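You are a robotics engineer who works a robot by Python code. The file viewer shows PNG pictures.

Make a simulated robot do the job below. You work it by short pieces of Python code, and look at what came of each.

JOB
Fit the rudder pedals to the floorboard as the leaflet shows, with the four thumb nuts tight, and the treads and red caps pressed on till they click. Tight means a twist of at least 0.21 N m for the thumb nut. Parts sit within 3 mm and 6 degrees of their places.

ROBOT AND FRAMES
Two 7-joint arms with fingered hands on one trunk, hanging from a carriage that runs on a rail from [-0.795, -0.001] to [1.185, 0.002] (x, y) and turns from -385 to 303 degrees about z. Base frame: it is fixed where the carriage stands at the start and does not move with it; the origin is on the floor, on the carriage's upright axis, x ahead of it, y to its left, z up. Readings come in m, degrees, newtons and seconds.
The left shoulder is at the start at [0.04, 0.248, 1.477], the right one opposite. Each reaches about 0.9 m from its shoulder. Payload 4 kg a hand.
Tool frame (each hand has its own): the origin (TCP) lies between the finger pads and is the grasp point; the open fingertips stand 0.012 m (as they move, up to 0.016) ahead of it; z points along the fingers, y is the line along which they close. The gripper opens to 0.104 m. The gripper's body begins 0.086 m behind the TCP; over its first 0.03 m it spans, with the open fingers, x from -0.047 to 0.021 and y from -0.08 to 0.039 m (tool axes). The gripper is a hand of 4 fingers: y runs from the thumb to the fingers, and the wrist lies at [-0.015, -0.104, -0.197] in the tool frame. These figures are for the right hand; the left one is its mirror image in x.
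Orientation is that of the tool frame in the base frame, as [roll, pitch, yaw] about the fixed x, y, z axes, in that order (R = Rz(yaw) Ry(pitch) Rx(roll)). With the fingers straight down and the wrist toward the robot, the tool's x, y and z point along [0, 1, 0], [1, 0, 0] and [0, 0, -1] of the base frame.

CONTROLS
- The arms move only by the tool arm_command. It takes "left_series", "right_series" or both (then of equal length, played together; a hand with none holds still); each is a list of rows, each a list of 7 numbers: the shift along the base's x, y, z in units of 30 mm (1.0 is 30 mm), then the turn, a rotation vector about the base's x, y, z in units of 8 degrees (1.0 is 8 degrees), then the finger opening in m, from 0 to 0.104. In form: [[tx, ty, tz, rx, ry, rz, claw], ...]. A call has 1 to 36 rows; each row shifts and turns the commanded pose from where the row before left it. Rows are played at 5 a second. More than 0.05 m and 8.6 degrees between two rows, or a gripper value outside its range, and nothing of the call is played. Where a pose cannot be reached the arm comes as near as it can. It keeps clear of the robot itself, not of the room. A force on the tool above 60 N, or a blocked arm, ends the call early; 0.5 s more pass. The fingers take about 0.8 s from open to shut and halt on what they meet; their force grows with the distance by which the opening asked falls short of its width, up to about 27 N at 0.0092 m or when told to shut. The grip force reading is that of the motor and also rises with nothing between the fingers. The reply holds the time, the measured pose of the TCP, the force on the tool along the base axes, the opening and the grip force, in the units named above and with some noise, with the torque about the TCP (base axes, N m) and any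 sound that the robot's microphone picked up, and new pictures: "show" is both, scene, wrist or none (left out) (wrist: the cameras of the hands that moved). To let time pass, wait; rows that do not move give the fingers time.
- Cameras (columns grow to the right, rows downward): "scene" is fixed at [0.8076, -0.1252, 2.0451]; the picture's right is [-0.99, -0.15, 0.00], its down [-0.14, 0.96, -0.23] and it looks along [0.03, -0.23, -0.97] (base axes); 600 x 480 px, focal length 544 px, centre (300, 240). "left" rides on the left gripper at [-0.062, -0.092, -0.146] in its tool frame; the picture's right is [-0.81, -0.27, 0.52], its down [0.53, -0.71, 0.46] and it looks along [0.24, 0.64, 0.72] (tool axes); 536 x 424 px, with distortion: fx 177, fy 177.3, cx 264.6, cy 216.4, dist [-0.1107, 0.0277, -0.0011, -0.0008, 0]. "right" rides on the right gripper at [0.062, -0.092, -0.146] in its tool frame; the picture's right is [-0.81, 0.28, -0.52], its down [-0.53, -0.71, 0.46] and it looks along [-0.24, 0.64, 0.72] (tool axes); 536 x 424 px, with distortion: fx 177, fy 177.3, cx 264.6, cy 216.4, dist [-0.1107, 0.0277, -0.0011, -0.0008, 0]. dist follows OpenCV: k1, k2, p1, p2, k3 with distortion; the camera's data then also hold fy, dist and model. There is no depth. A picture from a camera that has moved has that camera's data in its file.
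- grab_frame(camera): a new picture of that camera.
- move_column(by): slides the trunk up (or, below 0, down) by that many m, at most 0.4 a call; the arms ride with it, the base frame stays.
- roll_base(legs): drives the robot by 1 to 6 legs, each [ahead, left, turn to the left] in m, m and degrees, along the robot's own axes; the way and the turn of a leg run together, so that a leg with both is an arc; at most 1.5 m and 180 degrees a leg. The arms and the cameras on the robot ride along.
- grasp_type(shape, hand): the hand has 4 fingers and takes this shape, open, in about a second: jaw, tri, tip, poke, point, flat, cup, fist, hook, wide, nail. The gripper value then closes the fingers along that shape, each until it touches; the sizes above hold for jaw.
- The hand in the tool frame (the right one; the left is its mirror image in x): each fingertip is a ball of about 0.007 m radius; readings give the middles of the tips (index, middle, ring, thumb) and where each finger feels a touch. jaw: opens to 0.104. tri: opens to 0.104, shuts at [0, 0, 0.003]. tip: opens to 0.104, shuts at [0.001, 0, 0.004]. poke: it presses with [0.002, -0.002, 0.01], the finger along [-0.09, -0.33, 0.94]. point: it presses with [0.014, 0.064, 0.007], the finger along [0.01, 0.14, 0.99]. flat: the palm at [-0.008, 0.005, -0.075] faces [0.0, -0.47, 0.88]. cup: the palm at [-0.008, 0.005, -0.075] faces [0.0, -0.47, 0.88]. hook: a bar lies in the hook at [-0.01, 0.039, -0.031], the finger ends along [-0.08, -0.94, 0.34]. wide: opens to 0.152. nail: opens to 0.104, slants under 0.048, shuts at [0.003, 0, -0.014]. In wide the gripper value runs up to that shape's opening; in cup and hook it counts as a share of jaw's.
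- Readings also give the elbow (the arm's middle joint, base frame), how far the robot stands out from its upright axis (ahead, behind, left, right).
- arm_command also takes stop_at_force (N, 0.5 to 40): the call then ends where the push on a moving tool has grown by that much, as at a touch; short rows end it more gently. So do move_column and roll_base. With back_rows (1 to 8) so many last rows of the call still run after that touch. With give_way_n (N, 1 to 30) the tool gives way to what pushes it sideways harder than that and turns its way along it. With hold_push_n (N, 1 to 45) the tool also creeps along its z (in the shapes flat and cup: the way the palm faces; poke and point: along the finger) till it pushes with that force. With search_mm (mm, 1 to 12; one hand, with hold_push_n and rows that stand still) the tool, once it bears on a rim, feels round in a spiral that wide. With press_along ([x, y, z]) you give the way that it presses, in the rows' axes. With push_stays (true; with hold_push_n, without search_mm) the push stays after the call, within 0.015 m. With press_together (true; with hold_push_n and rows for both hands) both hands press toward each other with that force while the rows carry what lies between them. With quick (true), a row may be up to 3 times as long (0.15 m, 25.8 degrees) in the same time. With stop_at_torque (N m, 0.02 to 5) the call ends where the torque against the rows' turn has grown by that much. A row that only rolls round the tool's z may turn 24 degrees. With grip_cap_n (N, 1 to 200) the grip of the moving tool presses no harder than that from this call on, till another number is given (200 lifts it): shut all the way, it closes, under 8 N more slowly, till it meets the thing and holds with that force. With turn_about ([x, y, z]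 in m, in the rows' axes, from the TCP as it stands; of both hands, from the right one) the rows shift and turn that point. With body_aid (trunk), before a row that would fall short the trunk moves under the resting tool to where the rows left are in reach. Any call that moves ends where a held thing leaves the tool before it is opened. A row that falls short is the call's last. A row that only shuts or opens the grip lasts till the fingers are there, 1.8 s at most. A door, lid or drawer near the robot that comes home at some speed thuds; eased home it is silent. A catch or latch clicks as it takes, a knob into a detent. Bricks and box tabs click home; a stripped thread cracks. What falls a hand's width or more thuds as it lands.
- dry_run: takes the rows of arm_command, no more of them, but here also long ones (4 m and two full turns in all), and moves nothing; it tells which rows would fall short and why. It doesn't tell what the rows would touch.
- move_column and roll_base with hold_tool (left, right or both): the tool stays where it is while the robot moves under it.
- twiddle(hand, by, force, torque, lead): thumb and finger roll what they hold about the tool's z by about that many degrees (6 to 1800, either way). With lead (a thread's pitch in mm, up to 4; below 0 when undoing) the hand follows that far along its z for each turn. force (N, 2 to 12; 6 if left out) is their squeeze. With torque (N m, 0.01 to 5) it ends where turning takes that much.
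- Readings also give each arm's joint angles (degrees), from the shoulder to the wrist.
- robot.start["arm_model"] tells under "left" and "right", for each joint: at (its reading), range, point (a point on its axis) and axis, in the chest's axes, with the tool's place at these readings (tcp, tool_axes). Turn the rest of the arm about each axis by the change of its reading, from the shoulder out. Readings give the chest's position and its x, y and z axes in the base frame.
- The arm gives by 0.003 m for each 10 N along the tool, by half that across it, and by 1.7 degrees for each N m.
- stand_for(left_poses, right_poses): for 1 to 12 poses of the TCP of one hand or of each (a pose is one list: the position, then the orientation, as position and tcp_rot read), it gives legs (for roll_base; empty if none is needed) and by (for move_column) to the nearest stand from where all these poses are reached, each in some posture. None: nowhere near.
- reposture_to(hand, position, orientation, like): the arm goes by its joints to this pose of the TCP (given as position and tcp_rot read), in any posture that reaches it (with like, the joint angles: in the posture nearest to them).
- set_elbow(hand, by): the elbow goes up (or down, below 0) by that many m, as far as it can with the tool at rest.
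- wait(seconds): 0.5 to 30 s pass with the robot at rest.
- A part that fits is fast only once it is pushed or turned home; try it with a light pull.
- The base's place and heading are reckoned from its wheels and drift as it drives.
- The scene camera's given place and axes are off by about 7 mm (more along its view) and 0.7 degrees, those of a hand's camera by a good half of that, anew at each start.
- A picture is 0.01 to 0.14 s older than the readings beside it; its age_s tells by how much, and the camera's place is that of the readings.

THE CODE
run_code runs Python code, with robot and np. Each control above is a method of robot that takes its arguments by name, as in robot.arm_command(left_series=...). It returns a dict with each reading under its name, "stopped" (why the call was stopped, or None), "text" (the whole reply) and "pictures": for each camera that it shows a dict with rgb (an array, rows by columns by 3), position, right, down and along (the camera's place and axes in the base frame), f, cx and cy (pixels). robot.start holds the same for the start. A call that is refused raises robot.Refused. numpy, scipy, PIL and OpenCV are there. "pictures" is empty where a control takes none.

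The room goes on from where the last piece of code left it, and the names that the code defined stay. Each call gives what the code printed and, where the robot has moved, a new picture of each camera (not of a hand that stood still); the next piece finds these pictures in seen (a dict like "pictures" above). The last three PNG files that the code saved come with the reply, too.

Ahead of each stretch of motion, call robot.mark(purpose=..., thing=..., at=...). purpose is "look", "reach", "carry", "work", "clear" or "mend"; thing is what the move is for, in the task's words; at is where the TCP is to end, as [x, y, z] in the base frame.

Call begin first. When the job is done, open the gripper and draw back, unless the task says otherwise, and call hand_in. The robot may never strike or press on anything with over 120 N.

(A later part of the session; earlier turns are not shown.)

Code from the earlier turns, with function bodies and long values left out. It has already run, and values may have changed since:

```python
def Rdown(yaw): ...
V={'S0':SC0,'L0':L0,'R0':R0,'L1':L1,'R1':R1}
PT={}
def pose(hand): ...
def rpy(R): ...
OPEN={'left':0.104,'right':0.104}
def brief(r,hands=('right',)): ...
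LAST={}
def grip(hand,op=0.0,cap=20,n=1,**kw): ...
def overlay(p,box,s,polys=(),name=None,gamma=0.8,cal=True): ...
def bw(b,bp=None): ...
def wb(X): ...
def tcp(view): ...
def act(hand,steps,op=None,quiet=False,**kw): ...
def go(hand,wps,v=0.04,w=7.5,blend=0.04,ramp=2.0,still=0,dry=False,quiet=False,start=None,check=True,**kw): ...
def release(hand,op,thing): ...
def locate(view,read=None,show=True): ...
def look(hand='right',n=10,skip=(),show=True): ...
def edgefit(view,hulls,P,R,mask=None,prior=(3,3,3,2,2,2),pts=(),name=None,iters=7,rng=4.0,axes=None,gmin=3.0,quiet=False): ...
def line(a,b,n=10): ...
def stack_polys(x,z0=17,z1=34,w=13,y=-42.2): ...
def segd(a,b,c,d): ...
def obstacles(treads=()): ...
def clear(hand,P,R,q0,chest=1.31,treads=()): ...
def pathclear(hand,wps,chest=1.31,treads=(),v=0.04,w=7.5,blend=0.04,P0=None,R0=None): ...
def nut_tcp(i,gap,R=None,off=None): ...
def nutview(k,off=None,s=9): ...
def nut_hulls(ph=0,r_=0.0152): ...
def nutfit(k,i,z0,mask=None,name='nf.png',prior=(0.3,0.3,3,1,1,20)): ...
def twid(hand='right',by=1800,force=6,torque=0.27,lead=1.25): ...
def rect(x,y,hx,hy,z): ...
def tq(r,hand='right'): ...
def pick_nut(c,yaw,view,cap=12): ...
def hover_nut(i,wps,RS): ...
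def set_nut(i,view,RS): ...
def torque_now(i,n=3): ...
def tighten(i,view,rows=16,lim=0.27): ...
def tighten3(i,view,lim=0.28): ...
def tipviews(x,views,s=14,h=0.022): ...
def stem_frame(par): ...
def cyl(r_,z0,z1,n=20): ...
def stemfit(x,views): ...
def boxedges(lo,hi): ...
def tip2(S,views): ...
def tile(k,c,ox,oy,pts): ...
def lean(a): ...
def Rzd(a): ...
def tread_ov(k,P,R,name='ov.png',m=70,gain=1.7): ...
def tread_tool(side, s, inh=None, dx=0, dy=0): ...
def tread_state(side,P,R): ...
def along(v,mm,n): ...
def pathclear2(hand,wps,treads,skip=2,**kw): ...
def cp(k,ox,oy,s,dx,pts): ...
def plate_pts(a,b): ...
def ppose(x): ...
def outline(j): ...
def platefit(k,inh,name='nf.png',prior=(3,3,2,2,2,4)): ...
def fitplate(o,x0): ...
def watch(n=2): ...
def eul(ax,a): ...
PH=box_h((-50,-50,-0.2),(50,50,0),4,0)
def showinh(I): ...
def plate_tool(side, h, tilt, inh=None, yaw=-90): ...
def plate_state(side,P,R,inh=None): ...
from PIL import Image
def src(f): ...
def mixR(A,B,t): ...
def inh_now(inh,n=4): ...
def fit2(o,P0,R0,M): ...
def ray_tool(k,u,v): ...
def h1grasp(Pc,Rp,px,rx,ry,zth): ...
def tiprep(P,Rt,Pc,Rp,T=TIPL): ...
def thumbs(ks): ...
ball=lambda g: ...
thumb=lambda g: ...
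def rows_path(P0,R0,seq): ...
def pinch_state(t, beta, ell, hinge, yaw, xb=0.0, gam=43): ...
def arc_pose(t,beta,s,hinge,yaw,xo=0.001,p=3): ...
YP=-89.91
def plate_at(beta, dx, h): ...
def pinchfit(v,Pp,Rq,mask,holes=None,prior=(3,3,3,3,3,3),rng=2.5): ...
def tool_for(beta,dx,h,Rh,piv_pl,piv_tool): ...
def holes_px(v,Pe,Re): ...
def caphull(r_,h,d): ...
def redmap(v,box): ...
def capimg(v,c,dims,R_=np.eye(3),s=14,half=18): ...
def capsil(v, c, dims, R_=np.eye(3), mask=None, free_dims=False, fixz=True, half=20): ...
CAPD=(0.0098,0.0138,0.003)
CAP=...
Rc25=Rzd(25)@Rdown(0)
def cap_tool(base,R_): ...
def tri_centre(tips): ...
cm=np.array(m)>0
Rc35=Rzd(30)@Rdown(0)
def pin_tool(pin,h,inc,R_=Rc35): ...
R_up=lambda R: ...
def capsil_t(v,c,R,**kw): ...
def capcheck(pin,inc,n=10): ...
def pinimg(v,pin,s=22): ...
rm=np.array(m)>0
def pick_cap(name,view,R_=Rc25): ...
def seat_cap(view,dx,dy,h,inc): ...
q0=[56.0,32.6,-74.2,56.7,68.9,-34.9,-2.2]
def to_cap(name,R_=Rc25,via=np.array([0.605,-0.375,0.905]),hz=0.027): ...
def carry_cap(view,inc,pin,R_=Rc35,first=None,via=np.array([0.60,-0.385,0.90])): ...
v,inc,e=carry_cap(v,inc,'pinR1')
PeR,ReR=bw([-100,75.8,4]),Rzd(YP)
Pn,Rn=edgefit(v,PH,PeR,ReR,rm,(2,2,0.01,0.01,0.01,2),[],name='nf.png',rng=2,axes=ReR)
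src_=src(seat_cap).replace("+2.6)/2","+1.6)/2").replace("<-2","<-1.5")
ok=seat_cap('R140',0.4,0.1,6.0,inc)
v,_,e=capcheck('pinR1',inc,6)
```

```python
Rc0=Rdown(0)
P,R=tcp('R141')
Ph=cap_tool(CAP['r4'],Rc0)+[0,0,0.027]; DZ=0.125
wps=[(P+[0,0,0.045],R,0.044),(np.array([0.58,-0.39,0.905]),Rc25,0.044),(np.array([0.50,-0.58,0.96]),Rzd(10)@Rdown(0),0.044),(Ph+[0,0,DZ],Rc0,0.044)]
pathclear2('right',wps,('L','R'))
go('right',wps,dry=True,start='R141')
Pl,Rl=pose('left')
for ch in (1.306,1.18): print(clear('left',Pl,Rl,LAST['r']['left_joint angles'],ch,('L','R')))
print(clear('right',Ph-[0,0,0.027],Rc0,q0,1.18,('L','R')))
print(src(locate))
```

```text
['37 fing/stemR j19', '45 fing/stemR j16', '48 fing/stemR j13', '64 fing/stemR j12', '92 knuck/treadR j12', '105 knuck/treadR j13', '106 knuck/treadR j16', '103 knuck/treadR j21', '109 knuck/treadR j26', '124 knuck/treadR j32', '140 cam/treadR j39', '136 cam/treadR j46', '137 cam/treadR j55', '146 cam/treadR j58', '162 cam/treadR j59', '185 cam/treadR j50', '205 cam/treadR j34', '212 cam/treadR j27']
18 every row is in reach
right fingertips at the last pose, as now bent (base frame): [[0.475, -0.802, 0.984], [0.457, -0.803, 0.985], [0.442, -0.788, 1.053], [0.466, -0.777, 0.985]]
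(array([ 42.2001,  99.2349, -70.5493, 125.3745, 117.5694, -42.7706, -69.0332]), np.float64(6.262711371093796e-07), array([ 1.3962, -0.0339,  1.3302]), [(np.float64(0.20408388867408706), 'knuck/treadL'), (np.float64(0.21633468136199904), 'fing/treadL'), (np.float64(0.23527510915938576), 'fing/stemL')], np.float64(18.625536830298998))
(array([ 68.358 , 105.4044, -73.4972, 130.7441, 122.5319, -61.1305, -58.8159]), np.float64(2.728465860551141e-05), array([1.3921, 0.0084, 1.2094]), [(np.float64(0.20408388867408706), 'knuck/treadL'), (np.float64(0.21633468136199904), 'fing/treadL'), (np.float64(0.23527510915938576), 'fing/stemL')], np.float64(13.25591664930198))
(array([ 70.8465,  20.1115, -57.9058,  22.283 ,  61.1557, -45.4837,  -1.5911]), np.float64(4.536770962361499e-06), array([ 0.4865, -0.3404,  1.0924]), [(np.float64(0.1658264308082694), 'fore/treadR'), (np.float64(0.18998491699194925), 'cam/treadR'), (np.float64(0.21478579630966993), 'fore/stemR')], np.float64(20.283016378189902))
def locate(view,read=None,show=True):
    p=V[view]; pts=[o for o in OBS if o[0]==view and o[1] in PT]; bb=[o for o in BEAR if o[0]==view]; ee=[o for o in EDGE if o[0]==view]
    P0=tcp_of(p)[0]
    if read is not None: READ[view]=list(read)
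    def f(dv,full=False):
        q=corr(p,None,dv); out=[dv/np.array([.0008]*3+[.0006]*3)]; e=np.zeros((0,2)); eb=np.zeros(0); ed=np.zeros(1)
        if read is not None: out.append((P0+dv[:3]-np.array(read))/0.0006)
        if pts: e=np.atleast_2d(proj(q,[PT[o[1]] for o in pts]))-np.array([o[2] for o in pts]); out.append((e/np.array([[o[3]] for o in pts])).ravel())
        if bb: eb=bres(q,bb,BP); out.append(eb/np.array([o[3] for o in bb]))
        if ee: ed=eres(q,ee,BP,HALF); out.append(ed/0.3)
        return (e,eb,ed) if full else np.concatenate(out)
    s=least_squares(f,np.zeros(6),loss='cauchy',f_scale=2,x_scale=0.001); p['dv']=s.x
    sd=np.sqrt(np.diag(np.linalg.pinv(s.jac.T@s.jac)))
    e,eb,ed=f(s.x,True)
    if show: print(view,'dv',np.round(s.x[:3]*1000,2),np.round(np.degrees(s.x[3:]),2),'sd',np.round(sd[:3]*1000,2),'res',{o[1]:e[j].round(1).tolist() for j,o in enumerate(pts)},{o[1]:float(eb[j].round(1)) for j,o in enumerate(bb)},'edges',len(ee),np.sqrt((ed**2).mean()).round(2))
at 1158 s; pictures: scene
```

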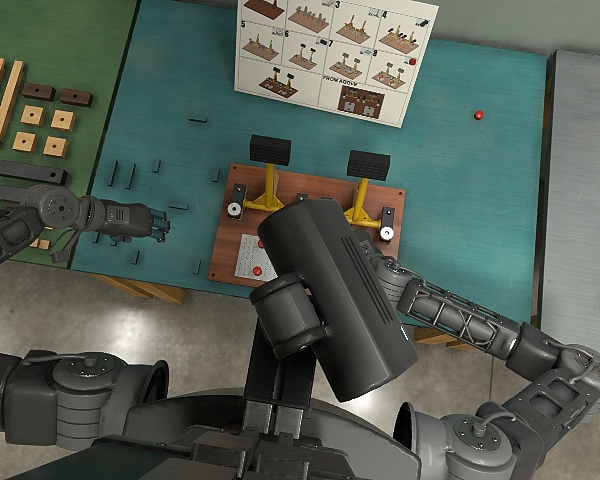

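```python
release('right',0.040,'red cap')
P,R=pose('right'); wps[0]=(P+[0,0,0.045],R,0.044)
robot.mark(purpose='reach',thing='red cap',at=[float(x) for x in Ph])
r=go('right',wps)
r=robot.move_column(by=-DZ,hold_tool='left'); LAST['r']=r; brief(r,('right','left'))
v=look('right',8); P,R=tcp(v); print(P.round(4),rpy(R))
c,_=capsil(v,CAP['r4'],CAPD); CAP['r4']=c; capimg(v,c,CAPD,half=28).save('z.png')
```

```text
released [0.7315, -0.3845, 0.8501] 0.0401 [0.1, 0.6, 0.7] []
t=1164.2 stopped=None
 right: pos [0.4679, -0.7909, 0.9878] rot [179.9, -0.2, 0.0] F [1.3, -0.5, -0.5] T [-0.02, 0.01, -0.01] open 0.0433 grip 0.0 q [72.5, 23.4, -62.1, 28.3, 63.1, -48.4, 2.4]
   right joints allow a turn about the tool's z of: [40.0, 0.0]
 chest z 1.3059
t=1166.7 stopped=None
 right: pos [0.4685, -0.7917, 0.8636] rot [179.9, -0.1, 0.0] F [0.1, 1.0, -0.6] T [-0.02, 0.0, -0.01] open 0.0433 grip 0.1 q [72.9, 23.4, -63.9, 27.9, 64.5, -47.8, 2.5]
 left: pos [1.1599, -0.3295, 0.9688] rot [-179.8, 0.3, -75.1] F [-0.2, 0.9, -1.2] T [-0.03, 0.0, 0.0] open 0.0489 grip 0.0 q [39.6, 109.5, -50.0, 130.6, 130.4, -53.4, -65.0]
 chest z 1.1819
R142 dv [ 0.25 -0.78  0.03] [0. 0. 0.] sd [0.49 0.6  0.48] res {} {} edges 0 0.0
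[ 0.4684 -0.7913  0.8636] [-179.94   -0.06   -0.03]
R142 base [ 0.4674 -0.7904  0.8202] dims [ 9.8 13.8  3. ] n 70 rms 0.27
at 1167 s; pictures: scene, right, z.png
```

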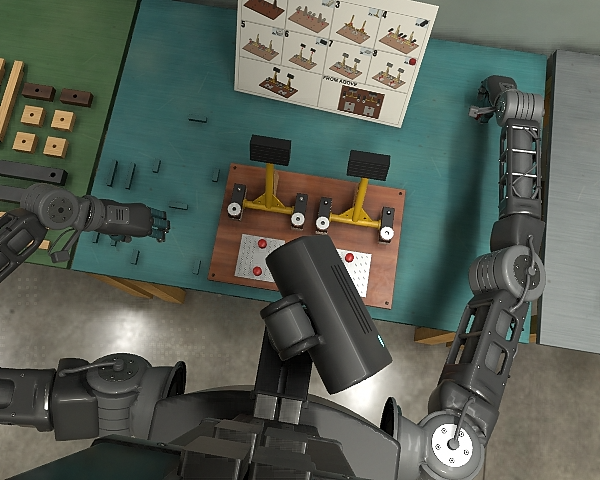

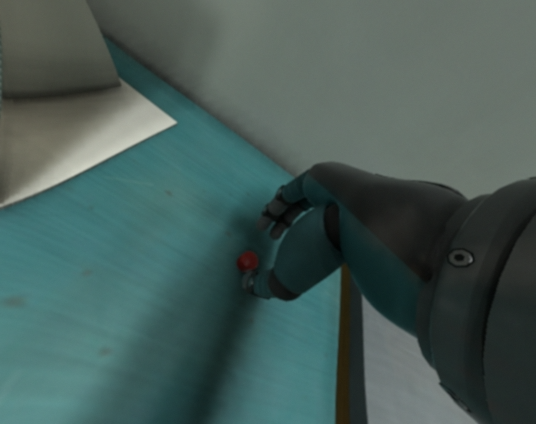

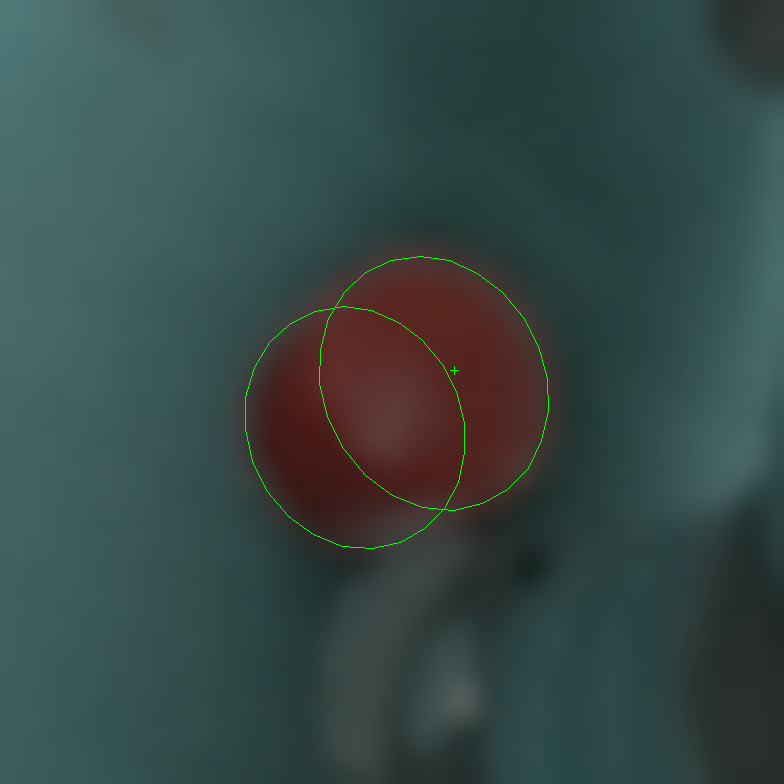

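```python
v,inc=pick_cap('r4','R142',Rc0)
P,R=tcp(v)
robot.mark(purpose='carry',thing='red cap',at=[float(P[0]),float(P[1]),float(P[2]+0.15)])
r=robot.move_column(by=0.15); LAST['r']=r; brief(r,('right','left'))
Rc40=Rzd(35)@Rdown(0)
Ph=pin_tool('pinR2',0.006,inc,Rc40)
wps=[(np.array([0.50,-0.58,0.96]),Rzd(10)@Rdown(0),None),(np.array([0.585,-0.375,0.905]),Rc25,None),(Ph+[-0.016,-0.003,0.024],Rc40,None),(Ph,Rc40,None)]
pathclear2('right',wps,('L','R'))
go('right',wps,dry=True)
```

```text
t=1168.6 stopped=None
 right: pos [0.4681, -0.7916, 0.833] rot [179.9, -0.1, -0.1] F [-1.1, -0.6, 1.0] T [-0.01, -0.01, 0.02] open 0.0341 grip 0.0 q [72.8, 17.6, -61.6, 16.0, 66.8, -43.4, -5.2]
   right joints allow a turn about the tool's z of: [30.0, 0.0]
 chest z 1.1818
t=1170.1 stopped=None
 right: pos [0.4677, -0.7915, 0.8329] rot [179.9, -0.1, -0.1] F [-0.5, 0.4, 0.6] T [-0.02, 0.0, -0.01] open 0.012 grip 14.9 q [72.7, 17.7, -61.6, 16.1, 66.8, -43.4, -5.1]
   left_mean force: [0.06, 0.21, -0.2]
   right_mean force: [0.15, 0.02, 0.09]
   right_touch: [[0.0062, 0.0094, 0.0027], [-0.0055, 0.0078, 0.0028], -, [0.0008, -0.0085, 0.0021]]
   right joints allow a turn about the tool's z of: [30.0, 0.0]
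 chest z 1.1818
[[0.0093, 0.012, 0.0038], [-0.0094, 0.0122, 0.0041], [-0.0254, -0.0074, -0.0591], [0.0, -0.0128, 0.0018]]
(array([-0.0002,  0.0014]), np.float64(0.014206343862179529))
R143 dv [ 1.01  0.66 -0.14] [0. 0. 0.] sd [0.67 0.56 0.48] res {} {} edges 0 0.0
R143 base [ 0.4675 -0.7921  0.8202] dims [ 9.8 13.8  3. ] n 35 rms 0.27
cap base in tool [ 0.3  0.3 12.8]
t=1172.7 stopped=None
 right: pos [0.4658, -0.7905, 0.9809] rot [180.0, 0.0, -0.1] F [-0.1, 0.4, -0.6] T [0.01, 0.0, -0.02] open 0.0117 grip 14.8 q [73.1, 19.2, -66.3, 18.6, 70.0, -43.6, -3.1]
 left: pos [1.161, -0.3293, 1.1177] rot [-179.8, 0.3, -75.1] F [0.0, 0.4, -1.0] T [0.0, 0.01, 0.04] open 0.0489 grip 0.0 q [38.7, 109.9, -48.8, 130.6, 131.2, -53.5, -65.2]
   right_touch: [[0.0056, 0.0088, 0.0036], [-0.0059, 0.0084, 0.0033], -, [0.0005, -0.0085, 0.0018]]
 chest z 1.3285
['203 cam/treadR j29', '184 cam/treadR j47', '162 cam/treadR j62', '146 cam/treadR j61', '137 cam/treadR j58', '136 cam/treadR j49', '139 cam/treadR j41', '127 knuck/treadR j35', '112 knuck/treadR j29', '104 knuck/treadR j24', '105 knuck/treadR j19', '113 knuck/treadR j15', '117 knuck/treadR j12', '102 fing/stemR j11', '94 fing/stemR j10', '99 fing/stemR j10', '101 fing/stemR j13', '101 fing/stemR j14']
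18 every row is in reach
right fingertips at the last pose, as now bent (base frame): [[0.746, -0.324, 0.861], [0.731, -0.333, 0.861], [0.709, -0.33, 0.931], [0.725, -0.308, 0.863]]
at 1173 s; pictures: scene, right, left
```

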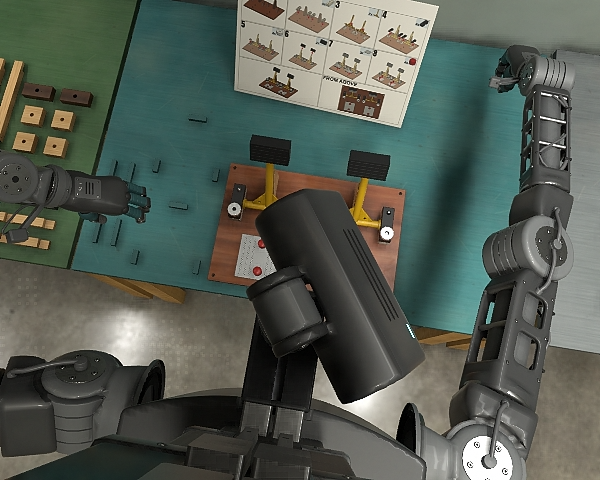

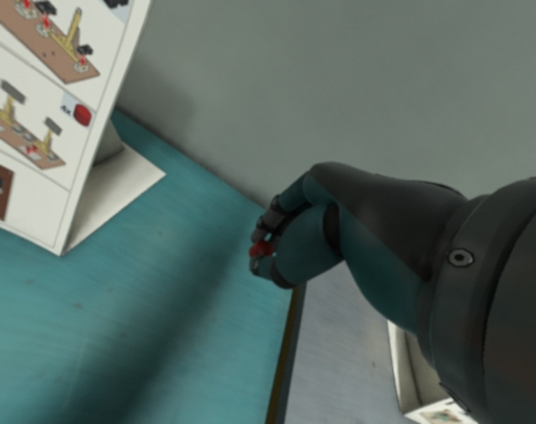

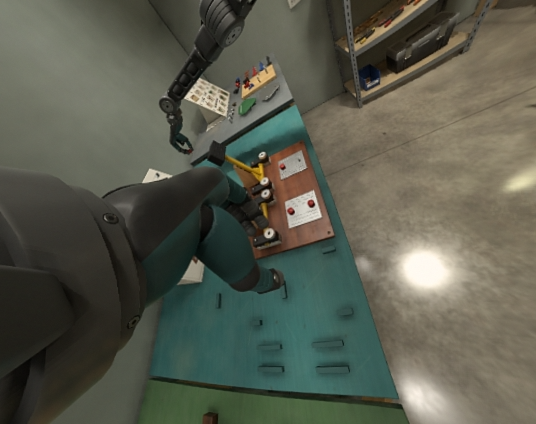

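```python
robot.mark(purpose='carry',thing='red cap',at=[float(x) for x in Ph])
r=go('right',wps,still=2); print(tri_centre(r['right_fingertips']))
v,inc,e=capcheck('pinR2',inc)
Pn,Rn=edgefit(v,PH,PeR,ReR,rm,(2,2,0.01,0.01,0.01,2),[],name='nf.png',rng=2,axes=ReR); print(wb(Pn).round(2))
```

```text
t=1176.7 stopped=None
 right: pos [0.7332, -0.3187, 0.8656] rot [-179.9, 0.0, 35.1] F [0.0, -1.3, 0.1] T [-0.01, -0.01, -0.03] open 0.0116 grip 14.7 q [28.8, 54.0, -81.3, 129.0, 7.1, -54.9, 53.2]
   left_mean force: [0.04, 0.18, -0.18]
   right_mean force: [-0.03, 0.1, -0.46]
   right_touch: [[0.0061, 0.0074, 0.0029], [-0.006, 0.0082, 0.0031], -, [0.0002, -0.0079, 0.0025]]
   right joints allow a turn about the tool's z of: [110.0, -260.0]
 chest z 1.3291
(array([0.0001, 0.0008]), np.float64(0.013577557121573259))
R144 dv [ 0.7  -0.51  0.48] [-0.01  0.   -0.03] sd [0.26 0.26 0.2 ] res {'BR': [-0.3, -0.0], 'BL': [0.3, 0.1]} {} edges 12 0.26
R144 base [ 0.7323 -0.3201  0.852 ] dims [ 9.8 13.8  3. ] n 43 rms 0.4
tcp [ 0.7319 -0.3189  0.8648] [-179.92    0.05   35.18] cap in tool [-0.4  1.3 12.8] base vs pin tip [ 0.9 -1.5  7.4]
fit [-0.55  0.91  0.    0.    0.    0.14] sd [0.06 0.09 0.01 0.01 0.01 0.12] mad 0.17 bias 0.08 n 162
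[-99.09  76.35   4.  ]
at 1177 s; pictures: scene, right, z.png, nf.png
```

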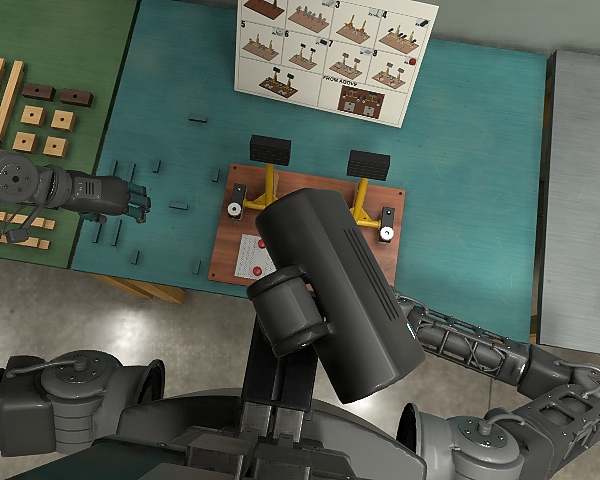

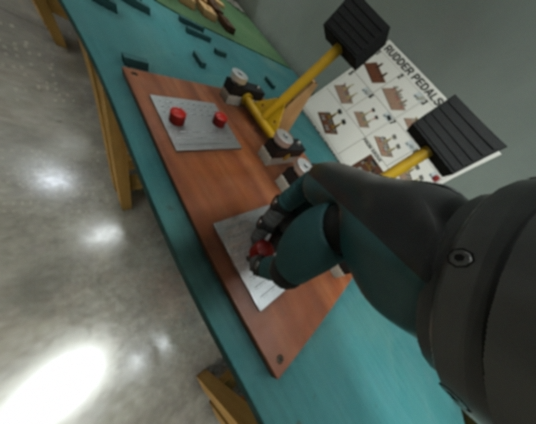

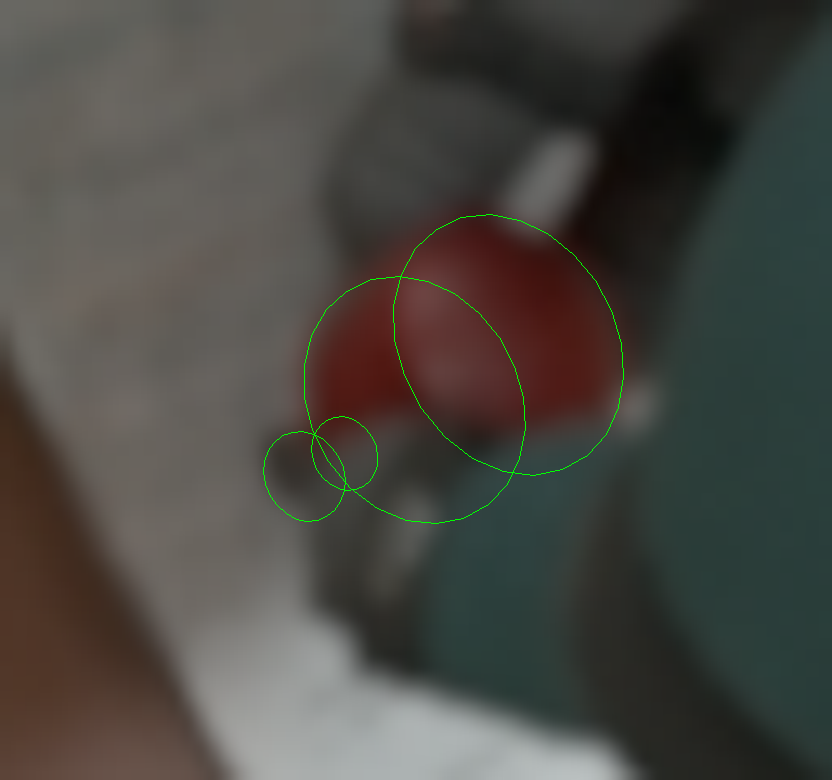

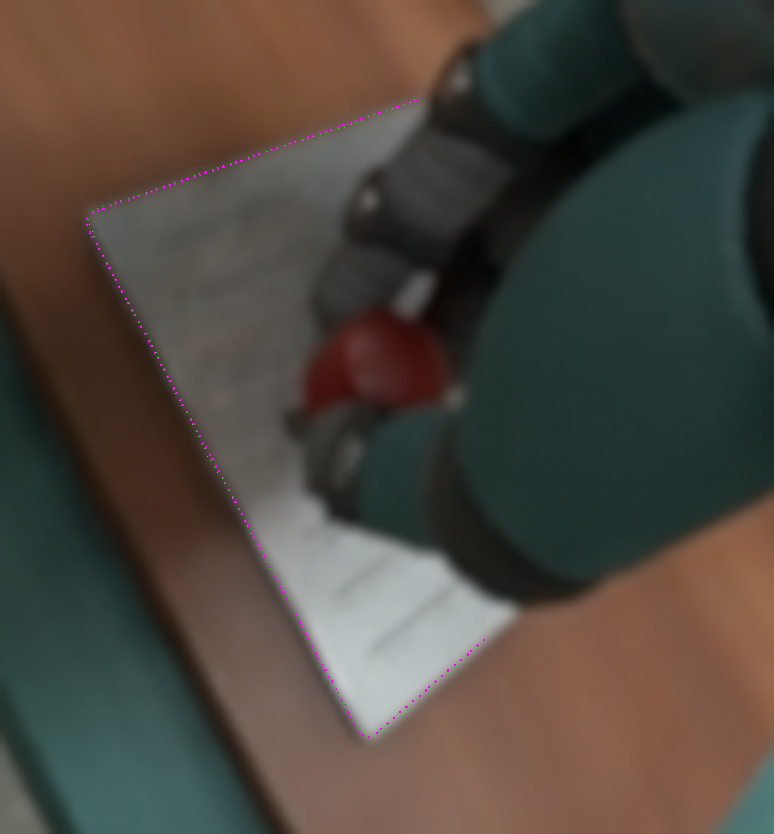

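```python
ok=seat_cap('R144',-0.7,1.6,7.4,inc); print(ok)
v,_,e=capcheck('pinR2',inc,6)
```

```text
t=1179.5 stopped=stopped in row 11 (right hand): the force on the tool changed by as much as was asked; the commanded pose now lies on the row's line, as far along as the tool got
 right: pos [0.7324, -0.3174, 0.8477] rot [180.0, -0.1, 35.1] F [-0.8, 0.3, 1.4] T [0.0, -0.01, -0.03] open 0.0103 grip 14.5 q [27.4, 53.2, -81.5, 126.6, 5.3, -53.1, 53.6]
   right_touch: [[0.0054, 0.0073, 0.0027], [-0.0055, 0.0081, 0.0043], -, [-0.0014, -0.0091, 0.002]]
   right joints allow a turn about the tool's z of: [120.0, -260.0]
   stopped in row 11 (right hand): the force on the tool changed by as much as was asked; the commanded pose now lies on the row's line, as far along as the tool got
 chest z 1.3291
over the seat by 0.3 mm
t=1180.9 stopped=stopped in row 4 (right hand): the force on the tool changed by as much as was asked; the commanded pose now lies on the row's line, as far along as the tool got
 right: pos [0.7324, -0.3175, 0.8476] rot [-179.9, -0.1, 35.1] F [-1.3, 1.0, 2.6] T [0.02, 0.02, 0.01] open 0.0103 grip 15.4 q [27.3, 53.0, -81.3, 126.5, 5.5, -53.2, 53.4]
   right_touch: [[0.0058, 0.0075, 0.0047], [-0.006, 0.0079, 0.0046], -, [-0.0001, -0.0092, 0.0018]]
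   right joints allow a turn about the tool's z of: [120.0, -260.0]
   stopped in row 4 (right hand): the force on the tool changed by as much as was asked; the commanded pose now lies on the row's line, as far along as the tool got
 chest z 1.329
snapped False
False
R145 dv [ 0.13 -0.52 -0.24] [-0.02  0.01 -0.  ] sd [0.24 0.21 0.18] res {'BR': [-0.1, -0.2], 'BL': [0.0, 0.0]} {} edges 11 0.33
R145 base [ 0.7314 -0.3193  0.8356] dims [ 9.8 13.8  3. ] n 39 rms 0.31
tcp [ 0.7318 -0.3181  0.8484] [-179.9    -0.09   35.11] cap in tool [-1.   0.8 12.8] base vs pin tip [ 0.1 -0.7 -9. ]
at 1181 s; pictures: scene, right, z.png
```

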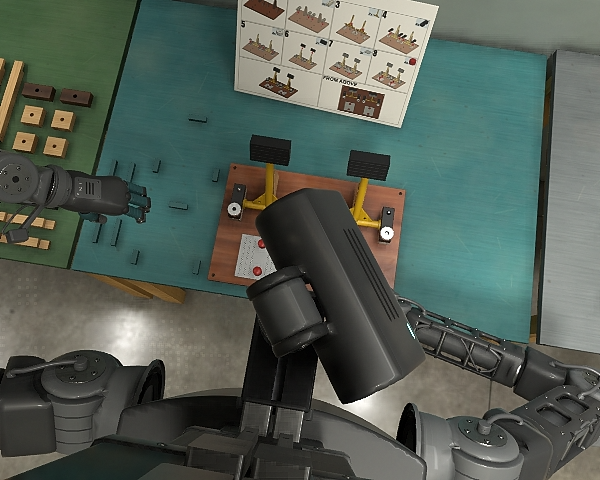

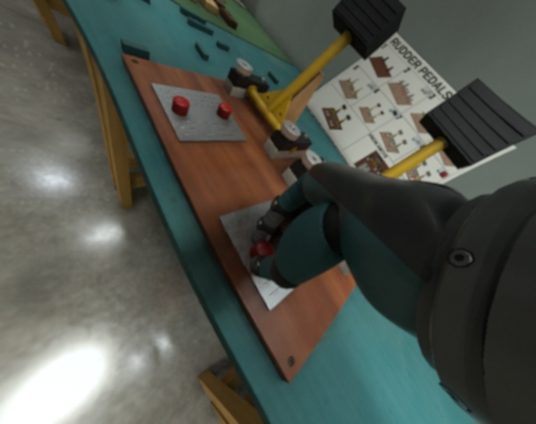

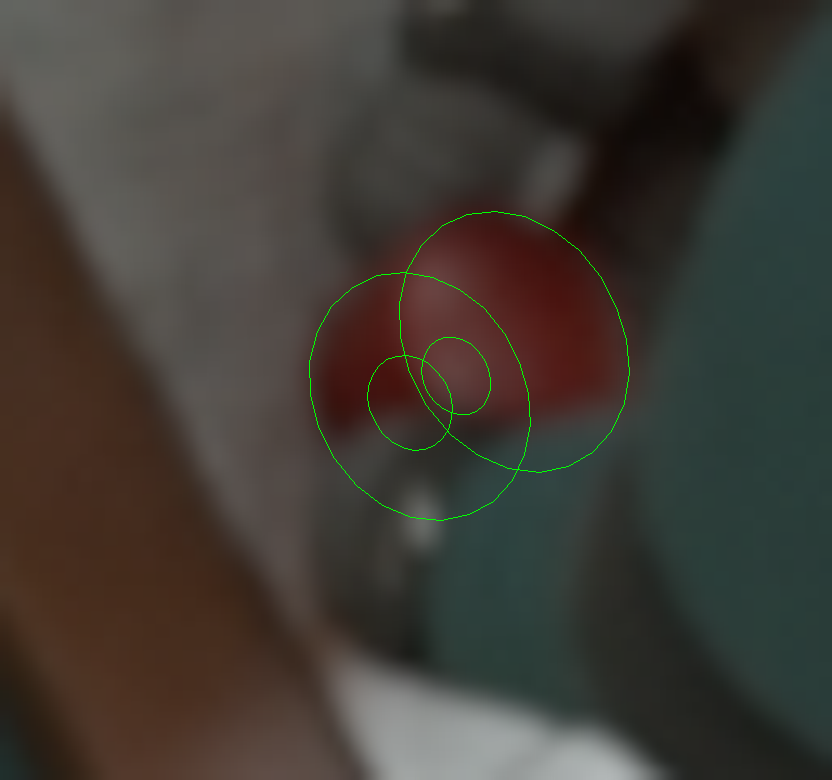

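```python
P,R=tcp('R145')
robot.mark(purpose='work',thing='red cap',at=[float(x) for x in P+[0,0,-0.001]])
r=act('right',[(0,0,-2)]*7+[(0,0,0)],stop_at_force=16); print(r['right_fingertips'])
if 'snap' in r['text']:
    F=r['right_force'][2]; d=(max(F,0)/1.4+1.6)/2
    r=act('right',[(0,0,d),(0,0,d),(0,0,0),(0,0,0),(0,0,0)])
```

```text
t=1182.4 stopped=stopped in row 5 (right hand): the force on the tool changed by as much as was asked; the commanded pose now lies on the row's line, as far along as the tool got
 right: pos [0.7324, -0.3175, 0.8476] rot [179.9, -0.2, 35.2] F [-0.7, 0.7, 1.9] T [-0.02, -0.01, 0.03] open 0.0099 grip 15.1 q [27.0, 53.2, -81.0, 126.6, 5.4, -52.8, 53.3]
   right_touch: [[0.0051, 0.0079, 0.0036], [-0.0059, 0.0085, 0.0045], -, [0.0004, -0.0086, 0.0018]]
   right joints allow a turn about the tool's z of: [120.0, -260.0]
   stopped in row 5 (right hand): the force on the tool changed by as much as was asked; the commanded pose now lies on the row's line, as far along as the tool got
 chest z 1.3289
[[0.0079, 0.0119, 0.0037], [-0.0091, 0.0114, 0.0041], [-0.0248, -0.0043, -0.0659], [-0.0015, -0.0139, 0.0037]]
at 1182 s; pictures: scene
```

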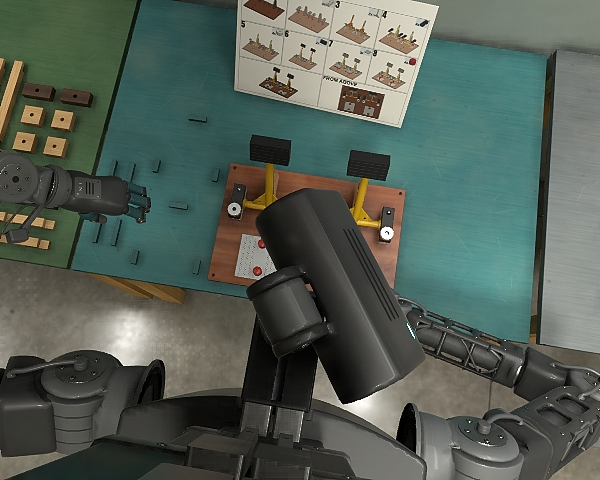

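```python
P,R=pose('right')
robot.mark(purpose='mend',thing='red cap',at=[float(P[0]),float(P[1]),float(P[2]+0.0025)])
r=robot.arm_command(right_series=[[0,0,0,0,0,0,0.028]]); LAST['r']=r; print(r['right_position'])
dz=0.8503-r['right_position'][2]
r=robot.arm_command(right_series=[[0,0,dz/0.03,0,0,0,0.028],[0,0,0,0,0,0,0.028]]); LAST['r']=r; OPEN['right']=0.028; print(r['right_position'])
r=grip('right',0.0,15,2)
robot.mark(purpose='work',thing='red cap',at=[float(P[0]),float(P[1]),0.849])
r=act('right',[(0,0,-2)]*7+[(0,0,0)],stop_at_force=15); print(r['right_fingertips'])
if 'snap' in r['text']:
    F=r['right_force'][2]; d=(max(F,0)/1.4+1.6)/2
    r=act('right',[(0,0,d),(0,0,d),(0,0,0),(0,0,0),(0,0,0)])
```

```text
[0.7324, -0.3169, 0.8473]
[0.732, -0.3176, 0.8511]
t=1185.4 stopped=None
 right: pos [0.7315, -0.3172, 0.8502] rot [179.9, -0.2, 35.2] F [-0.1, -0.1, 0.0] T [-0.04, 0.0, 0.01] open 0.0111 grip 10.6 q [27.0, 53.4, -81.0, 127.0, 5.4, -53.1, 53.2]
   left_mean force: [0.12, 0.11, 0.1]
   right_mean force: [0.38, -0.19, -0.14]
   right_touch: [[0.0049, 0.0083, 0.0033], [-0.006, 0.009, 0.0035], -, [0.0007, -0.0093, 0.002]]
   right joints allow a turn about the tool's z of: [120.0, -260.0]
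 chest z 1.3291
[[0.0082, 0.0125, 0.0036], [-0.0095, 0.013, 0.0042], [-0.0254, -0.0075, -0.0585], [-0.0004, -0.0137, 0.0029]]
t=1187.2 stopped=stopped in row 7 (right hand): the force on the tool changed by as much as was asked; the commanded pose now lies on the row's line, as far along as the tool got
 right: pos [0.733, -0.317, 0.8477] rot [179.9, -0.2, 35.2] F [-0.6, 1.3, 2.3] T [-0.02, -0.03, 0.01] open 0.013 grip 14.8 q [26.7, 53.1, -80.8, 126.6, 5.2, -52.9, 53.1]
   right_touch: [[0.0048, 0.007, 0.0027], [-0.0072, 0.0087, 0.005], -, [0.0005, -0.0092, 0.0013]]
   right joints allow a turn about the tool's z of: [120.0, -260.0]
   stopped in row 7 (right hand): the force on the tool changed by as much as was asked; the commanded pose now lies on the row's line, as far along as the tool got
 chest z 1.329
[[0.008, 0.0094, 0.0034], [-0.0101, 0.0117, 0.004], [-0.025, -0.0045, -0.065], [-0.001, -0.0146, 0.0022]]
at 1187 s; pictures: scene
```

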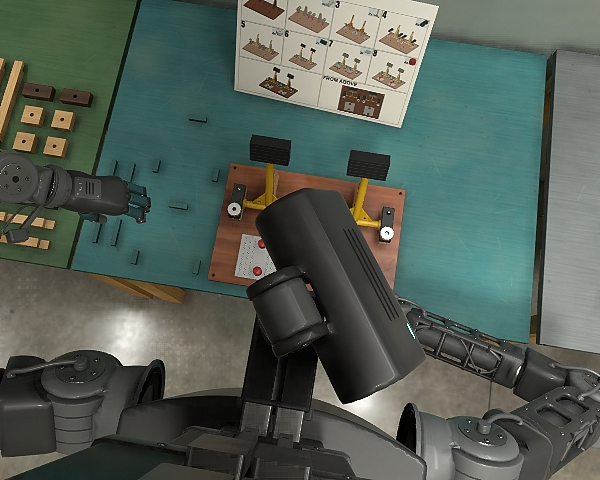

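```python
P,R=pose('right')
robot.mark(purpose='work',thing='red cap',at=[float(P[0]),float(P[1]),float(P[2]+0.001)])
r=act('right',[(0,0,1.6),(0,0,1.6),(0,0,0),(0,0,0),(0,0,0)]); print(r['right_fingertips'])
v=look('right',10); P,R=tcp(v); print(P.round(4))
pc=np.array([*PT['pinR2'][:2],0.8346])
c,_=capsil(v,pc+[0,0,0.001],CAPD,mask=cm,fixz=False)
W=Image.new('RGB',(3*504,504))
for i,k in enumerate(['R137','R145',v]):
    W.paste(overlay(V[k],(240,232,282,274),12,[],gamma=0.7),(i*504,0))
W.save('z.png')
```

```text
t=1188.8 stopped=None
 right: pos [0.7319, -0.318, 0.8506] rot [179.9, -0.2, 35.2] F [-0.1, -0.7, -1.2] T [0.0, 0.0, 0.0] open 0.0106 grip 10.7 q [26.7, 53.3, -80.7, 126.9, 5.4, -53.1, 53.0]
   left_mean force: [0.08, -0.2, 0.22]
   right_mean force: [0.2, 0.37, -0.12]
   right_touch: [[0.0061, 0.0075, 0.0021], [-0.0048, 0.0082, 0.0038], -, [-0.0005, -0.009, 0.0014]]
   right joints allow a turn about the tool's z of: [120.0, -260.0]
 chest z 1.3291
[[0.0097, 0.0108, 0.0044], [-0.0077, 0.0136, 0.0035], [-0.025, -0.0045, -0.065], [0.0001, -0.0135, 0.0029]]
R146 dv [ 0.35 -0.42 -0.23] [-0.    0.02  0.01] sd [0.25 0.23 0.19] res {'BR': [-0.2, -0.3], 'BL': [-0.2, 0.2]} {} edges 11 0.34
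[ 0.7316 -0.3177  0.85  ]
R146 base [ 0.7312 -0.3185  0.8367] dims [ 9.8 13.8  3. ] n 37 rms 0.54
at 1189 s; pictures: scene, z.png
```

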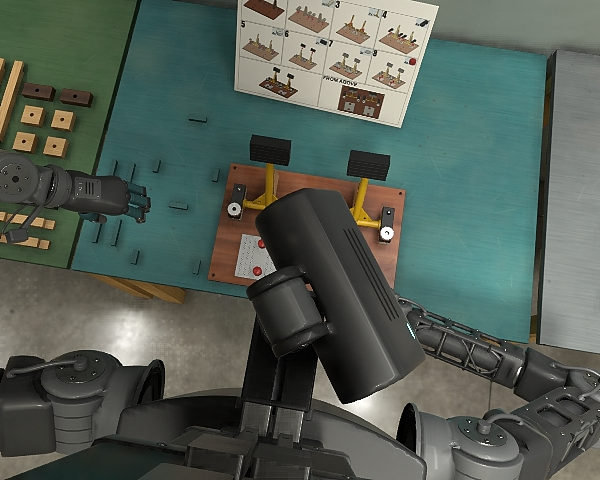

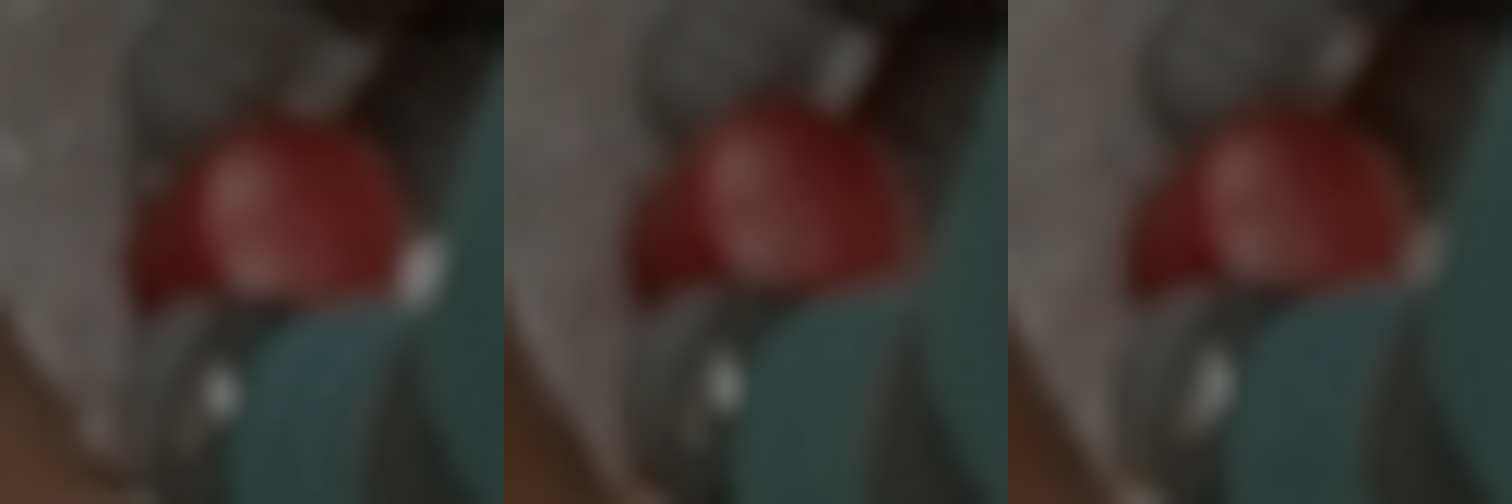

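```python
P,R=tcp('R146')
robot.mark(purpose='mend',thing='red cap',at=[float(P[0]),float(P[1]),0.8485])
r=act('right',[(0,0,3),(0,0,4.5),(0,0,3.5),(0,0,0)])
v,inc,e=capcheck('pinR2',np.array([-0.0005,0.0008,0.0133]),8)
dx,dy=-e[0]*0.7,-(e[1]+0.2)*0.7
r=act('right',[(dx,dy,-1)]+[(0,0,-2)]*6+[(0,0,0)],stop_at_force=4)
z=r['right_position'][2]
if z<0.851:
    r=robot.arm_command(right_series=[[0,0,0,0,0,0,0.028]]); LAST['r']=r
    dz=0.8505-r['right_position'][2]
    r=robot.arm_command(right_series=[[0,0,dz/0.03,0,0,0,0.028]]); LAST['r']=r; OPEN['right']=0.028; print(r['right_position'])
    r=grip('right',0.0,25,5)
```

```text
t=1190.6 stopped=None
 right: pos [0.7314, -0.3179, 0.8619] rot [179.9, -0.2, 35.2] F [-1.0, 0.4, -0.4] T [-0.01, -0.03, -0.02] open 0.0116 grip 12.8 q [27.4, 53.9, -80.1, 128.7, 6.8, -54.4, 52.6]
   right_touch: [[0.0049, 0.0081, 0.0031], [-0.0058, 0.0092, 0.0041], -, [-0.0004, -0.0094, 0.0023]]
   right joints allow a turn about the tool's z of: [110.0, -260.0]
   heard: pop
 chest z 1.3291
R147 dv [-0.16 -1.    0.55] [-0.01  0.    0.02] sd [0.23 0.21 0.18] res {'BR': [0.1, -0.1], 'BL': [-0.1, 0.0]} {} edges 12 0.26
R147 base [ 0.7316 -0.3194  0.8488] dims [ 9.8 13.8  3. ] n 43 rms 0.52
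tcp [ 0.7316 -0.3179  0.8621] [179.84  -0.2   35.16] cap in tool [-1.   1.1 13.3] base vs pin tip [ 0.3 -0.8  4.2]
t=1192.4 stopped=None
 right: pos [0.7319, -0.3178, 0.8484] rot [179.9, -0.2, 35.2] F [-0.7, -0.3, 0.7] T [0.0, 0.03, 0.0] open 0.0116 grip 13.1 q [26.3, 53.2, -80.4, 126.7, 5.2, -52.9, 52.9]
   right_touch: [[0.0051, 0.0085, 0.0028], [-0.006, 0.0086, 0.0047], -, [0.0005, -0.0089, 0.0014]]
   right joints allow a turn about the tool's z of: [120.0, -260.0]
 chest z 1.3292
[0.7319, -0.3174, 0.8506]
t=1196.2 stopped=None
 right: pos [0.7315, -0.3164, 0.8509] rot [179.9, -0.2, 35.2] F [0.3, 0.8, 0.2] T [0.01, -0.01, -0.03] open 0.011 grip 17.6 q [26.4, 53.4, -80.3, 127.1, 5.5, -53.1, 52.8]
   left_mean force: [-0.05, 0.1, -0.1]
   right_mean force: [-0.57, 0.46, 0.07]
   right_touch: [[0.0056, 0.009, 0.0018], [-0.0072, 0.0103, 0.0027], -, [-0.0003, -0.0085, 0.002]]
   right joints allow a turn about the tool's z of: [120.0, -260.0]
 chest z 1.3291
[[0.0093, 0.0119, 0.0033], [-0.0096, 0.0126, 0.0037], [-0.0244, -0.0071, -0.0633], [0.001, -0.0121, 0.0038]]
at 1196 s; pictures: scene, z.png
```

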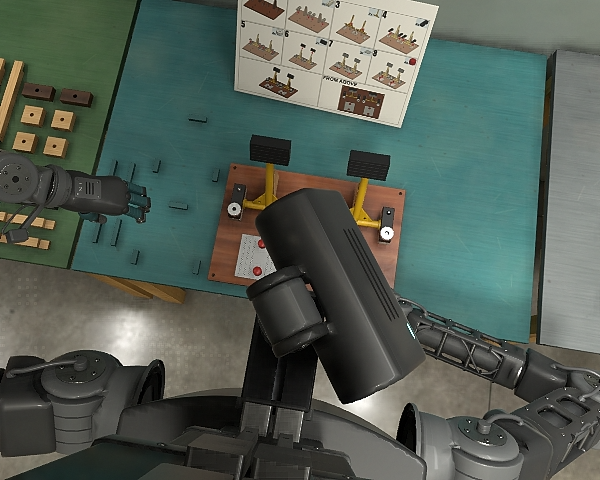

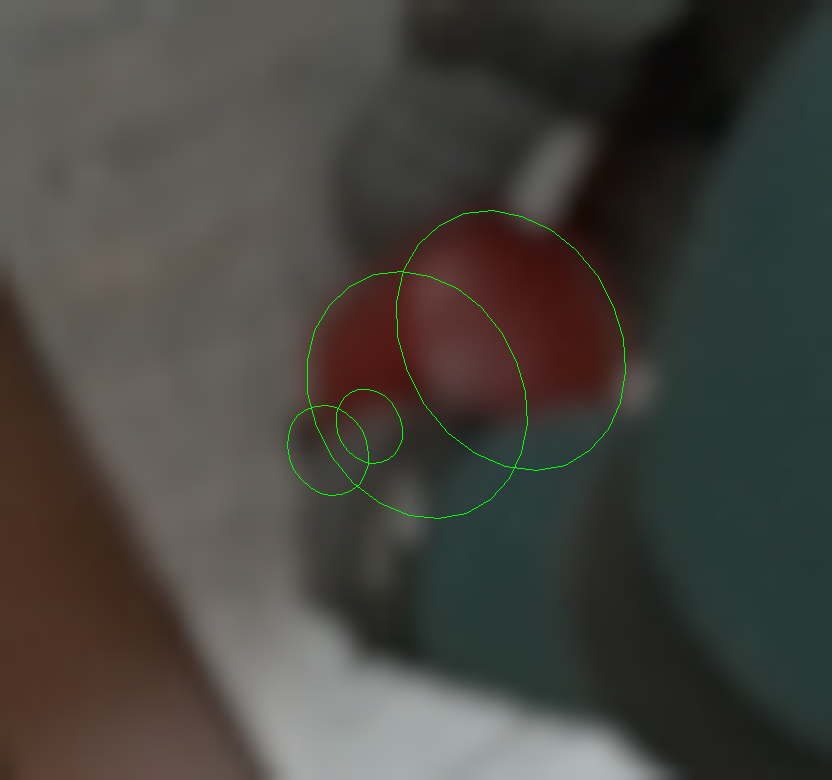

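```python
P,R=pose('right')
robot.mark(purpose='work',thing='red cap',at=[float(P[0]),float(P[1]),0.849])
r=act('right',[(0,0,-2)]*7+[(0,0,0)],stop_at_force=14); print(r['right_fingertips'])
if 'snap' in r['text']:
    F=r['right_force'][2]; d=(max(F,0)/1.4+1.6)/2
    r=act('right',[(0,0,d),(0,0,d),(0,0,0),(0,0,0),(0,0,0)])
```

```text
t=1198.0 stopped=stopped in row 6 (right hand): the force on the tool changed by as much as was asked; the commanded pose now lies on the row's line, as far along as the tool got
 right: pos [0.7304, -0.3164, 0.8482] rot [179.8, -0.1, 35.1] F [-2.9, 0.7, 0.5] T [-0.02, 0.07, -0.02] open 0.0102 grip 25.3 q [25.9, 53.3, -80.1, 126.7, 5.0, -52.9, 52.8]
   right_touch: [[0.0067, 0.0089, 0.0022], [-0.0056, 0.0097, 0.0062], -, [0.001, -0.0077, 0.0021]]
   right joints allow a turn about the tool's z of: [120.0, -260.0]
   heard: snap
   stopped in row 6 (right hand): the force on the tool changed by as much as was asked; the commanded pose now lies on the row's line, as far along as the tool got
 chest z 1.329
[[0.0092, 0.0111, 0.0025], [-0.0087, 0.0138, 0.0043], [-0.0244, -0.0045, -0.0664], [0.001, -0.0121, 0.0038]]
t=1199.0 stopped=None
 right: pos [0.7304, -0.3164, 0.8484] rot [179.8, -0.1, 35.1] F [-2.6, 1.5, -0.5] T [-0.06, 0.0, -0.04] open 0.0101 grip 25.2 q [25.9, 53.3, -80.1, 126.7, 5.2, -52.9, 52.8]
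   left_mean force: [0.04, -0.16, 0.06]
   right_mean force: [-2.24, 0.8, 0.29]
   right_touch: [[0.0057, 0.0092, 0.0024], [-0.0059, 0.0104, 0.0068], -, [-0.0007, -0.0074, 0.0021]]
   right joints allow a turn about the tool's z of: [120.0, -260.0]
 chest z 1.3291
at 1199 s; pictures: scene, right
```

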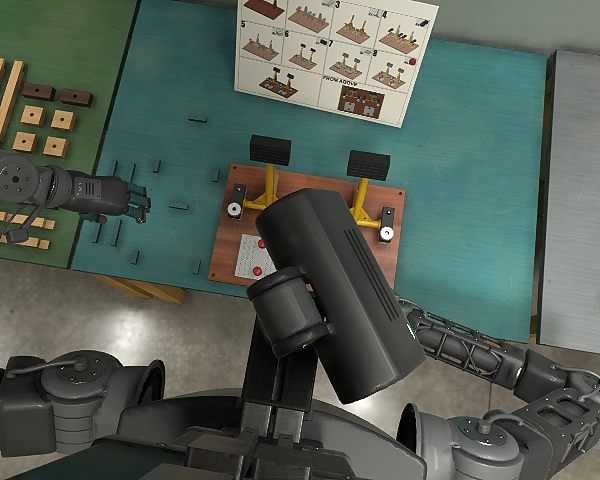

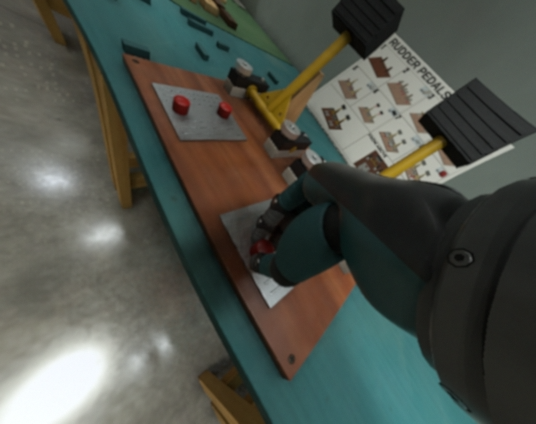

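```python
r=act('right',[(0.4,0,1.4),(0.4,0,1.4),(0,0,0),(0,0,0),(0,0,0)])
```

```text
t=1200.1 stopped=None
 right: pos [0.7309, -0.3173, 0.8519] rot [179.9, -0.2, 35.1] F [-2.7, 2.5, 0.5] T [-0.01, 0.03, 0.02] open 0.0101 grip 24.6 q [26.2, 53.4, -79.9, 127.3, 5.7, -53.3, 52.5]
   left_mean force: [0.28, -0.4, 0.19]
   right_mean force: [-3.16, 1.21, -0.65]
   right_touch: [[0.0054, 0.0084, 0.0024], [-0.0062, 0.0098, 0.0041], -, [0.0005, -0.007, 0.0021]]
   right joints allow a turn about the tool's z of: [120.0, -260.0]
   heard: pop
 chest z 1.3291
at 1200 s; pictures: scene, right
```

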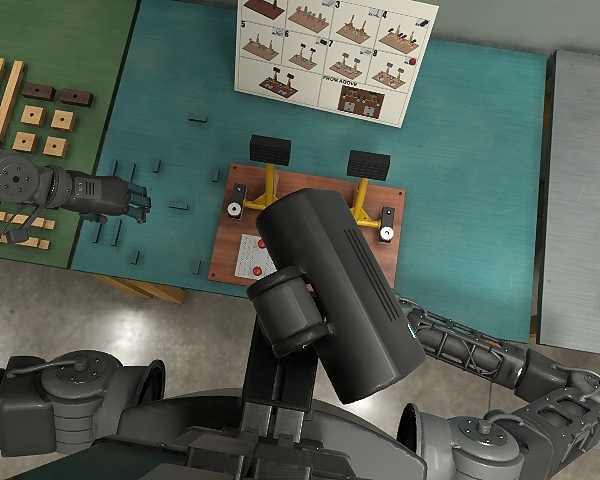

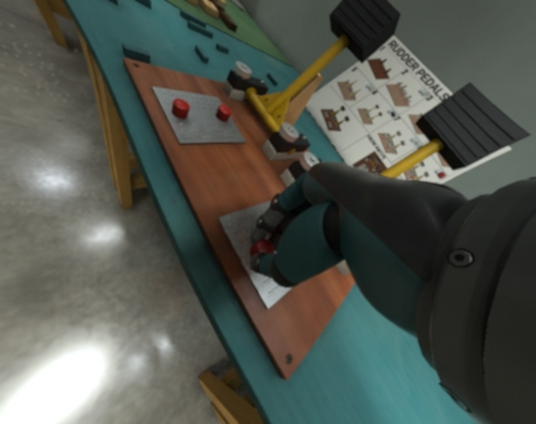

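```python
P,R=pose('right')
robot.mark(purpose='mend',thing='red cap',at=[float(P[0]),float(P[1]),0.8485])
r=act('right',[(-0.6,0.3,3),(-0.5,0.3,4.5),(0,0,3.5),(0,0,0)])
v,inc,e=capcheck('pinR2',np.array([-0.0005,0.002,0.0137]),10); print(tri_centre(r['right_fingertips']))
P,R=tcp(v); c,_=capsil_t(v,P+R@inc,R,mask=cm,fixz=False); print((R.T@(c-P)*1000).round(1))
```

```text
t=1201.0 stopped=None
 right: pos [0.7312, -0.316, 0.8629] rot [179.6, -0.2, 35.2] F [0.4, -0.4, -0.8] T [0.0, 0.0, 0.01] open 0.0101 grip 24.8 q [26.6, 54.1, -79.5, 129.2, 6.6, -54.5, 52.3]
   right_touch: [[0.0059, 0.0088, 0.0032], [-0.006, 0.01, 0.004], -, [0.0001, -0.0082, 0.0018]]
   right joints allow a turn about the tool's z of: [110.0, -260.0]
 chest z 1.3291
R148 dv [-0.35  0.73  0.49] [-0.01  0.    0.01] sd [0.23 0.23 0.19] res {'BR': [-0.1, -0.2], 'BL': [-0.1, 0.1]} {} edges 12 0.26
R148 base [ 0.7325 -0.3191  0.85  ] dims [ 9.8 13.8  3. ] n 36 rms 0.46
tcp [ 0.7313 -0.3164  0.8637] [179.78  -0.22  35.2 ] cap in tool [-0.6  2.9 13.7] base vs pin tip [ 1.2 -0.5  5.4]
(array([-0.0011,  0.0026]), np.float64(0.013545191526990954))
R148 base [ 0.7327 -0.3197  0.8491] dims [ 9.8 13.8  3. ] n 38 rms 0.54
[-0.8  3.5 14.6]
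at 1201 s; pictures: scene, right, z.png
```

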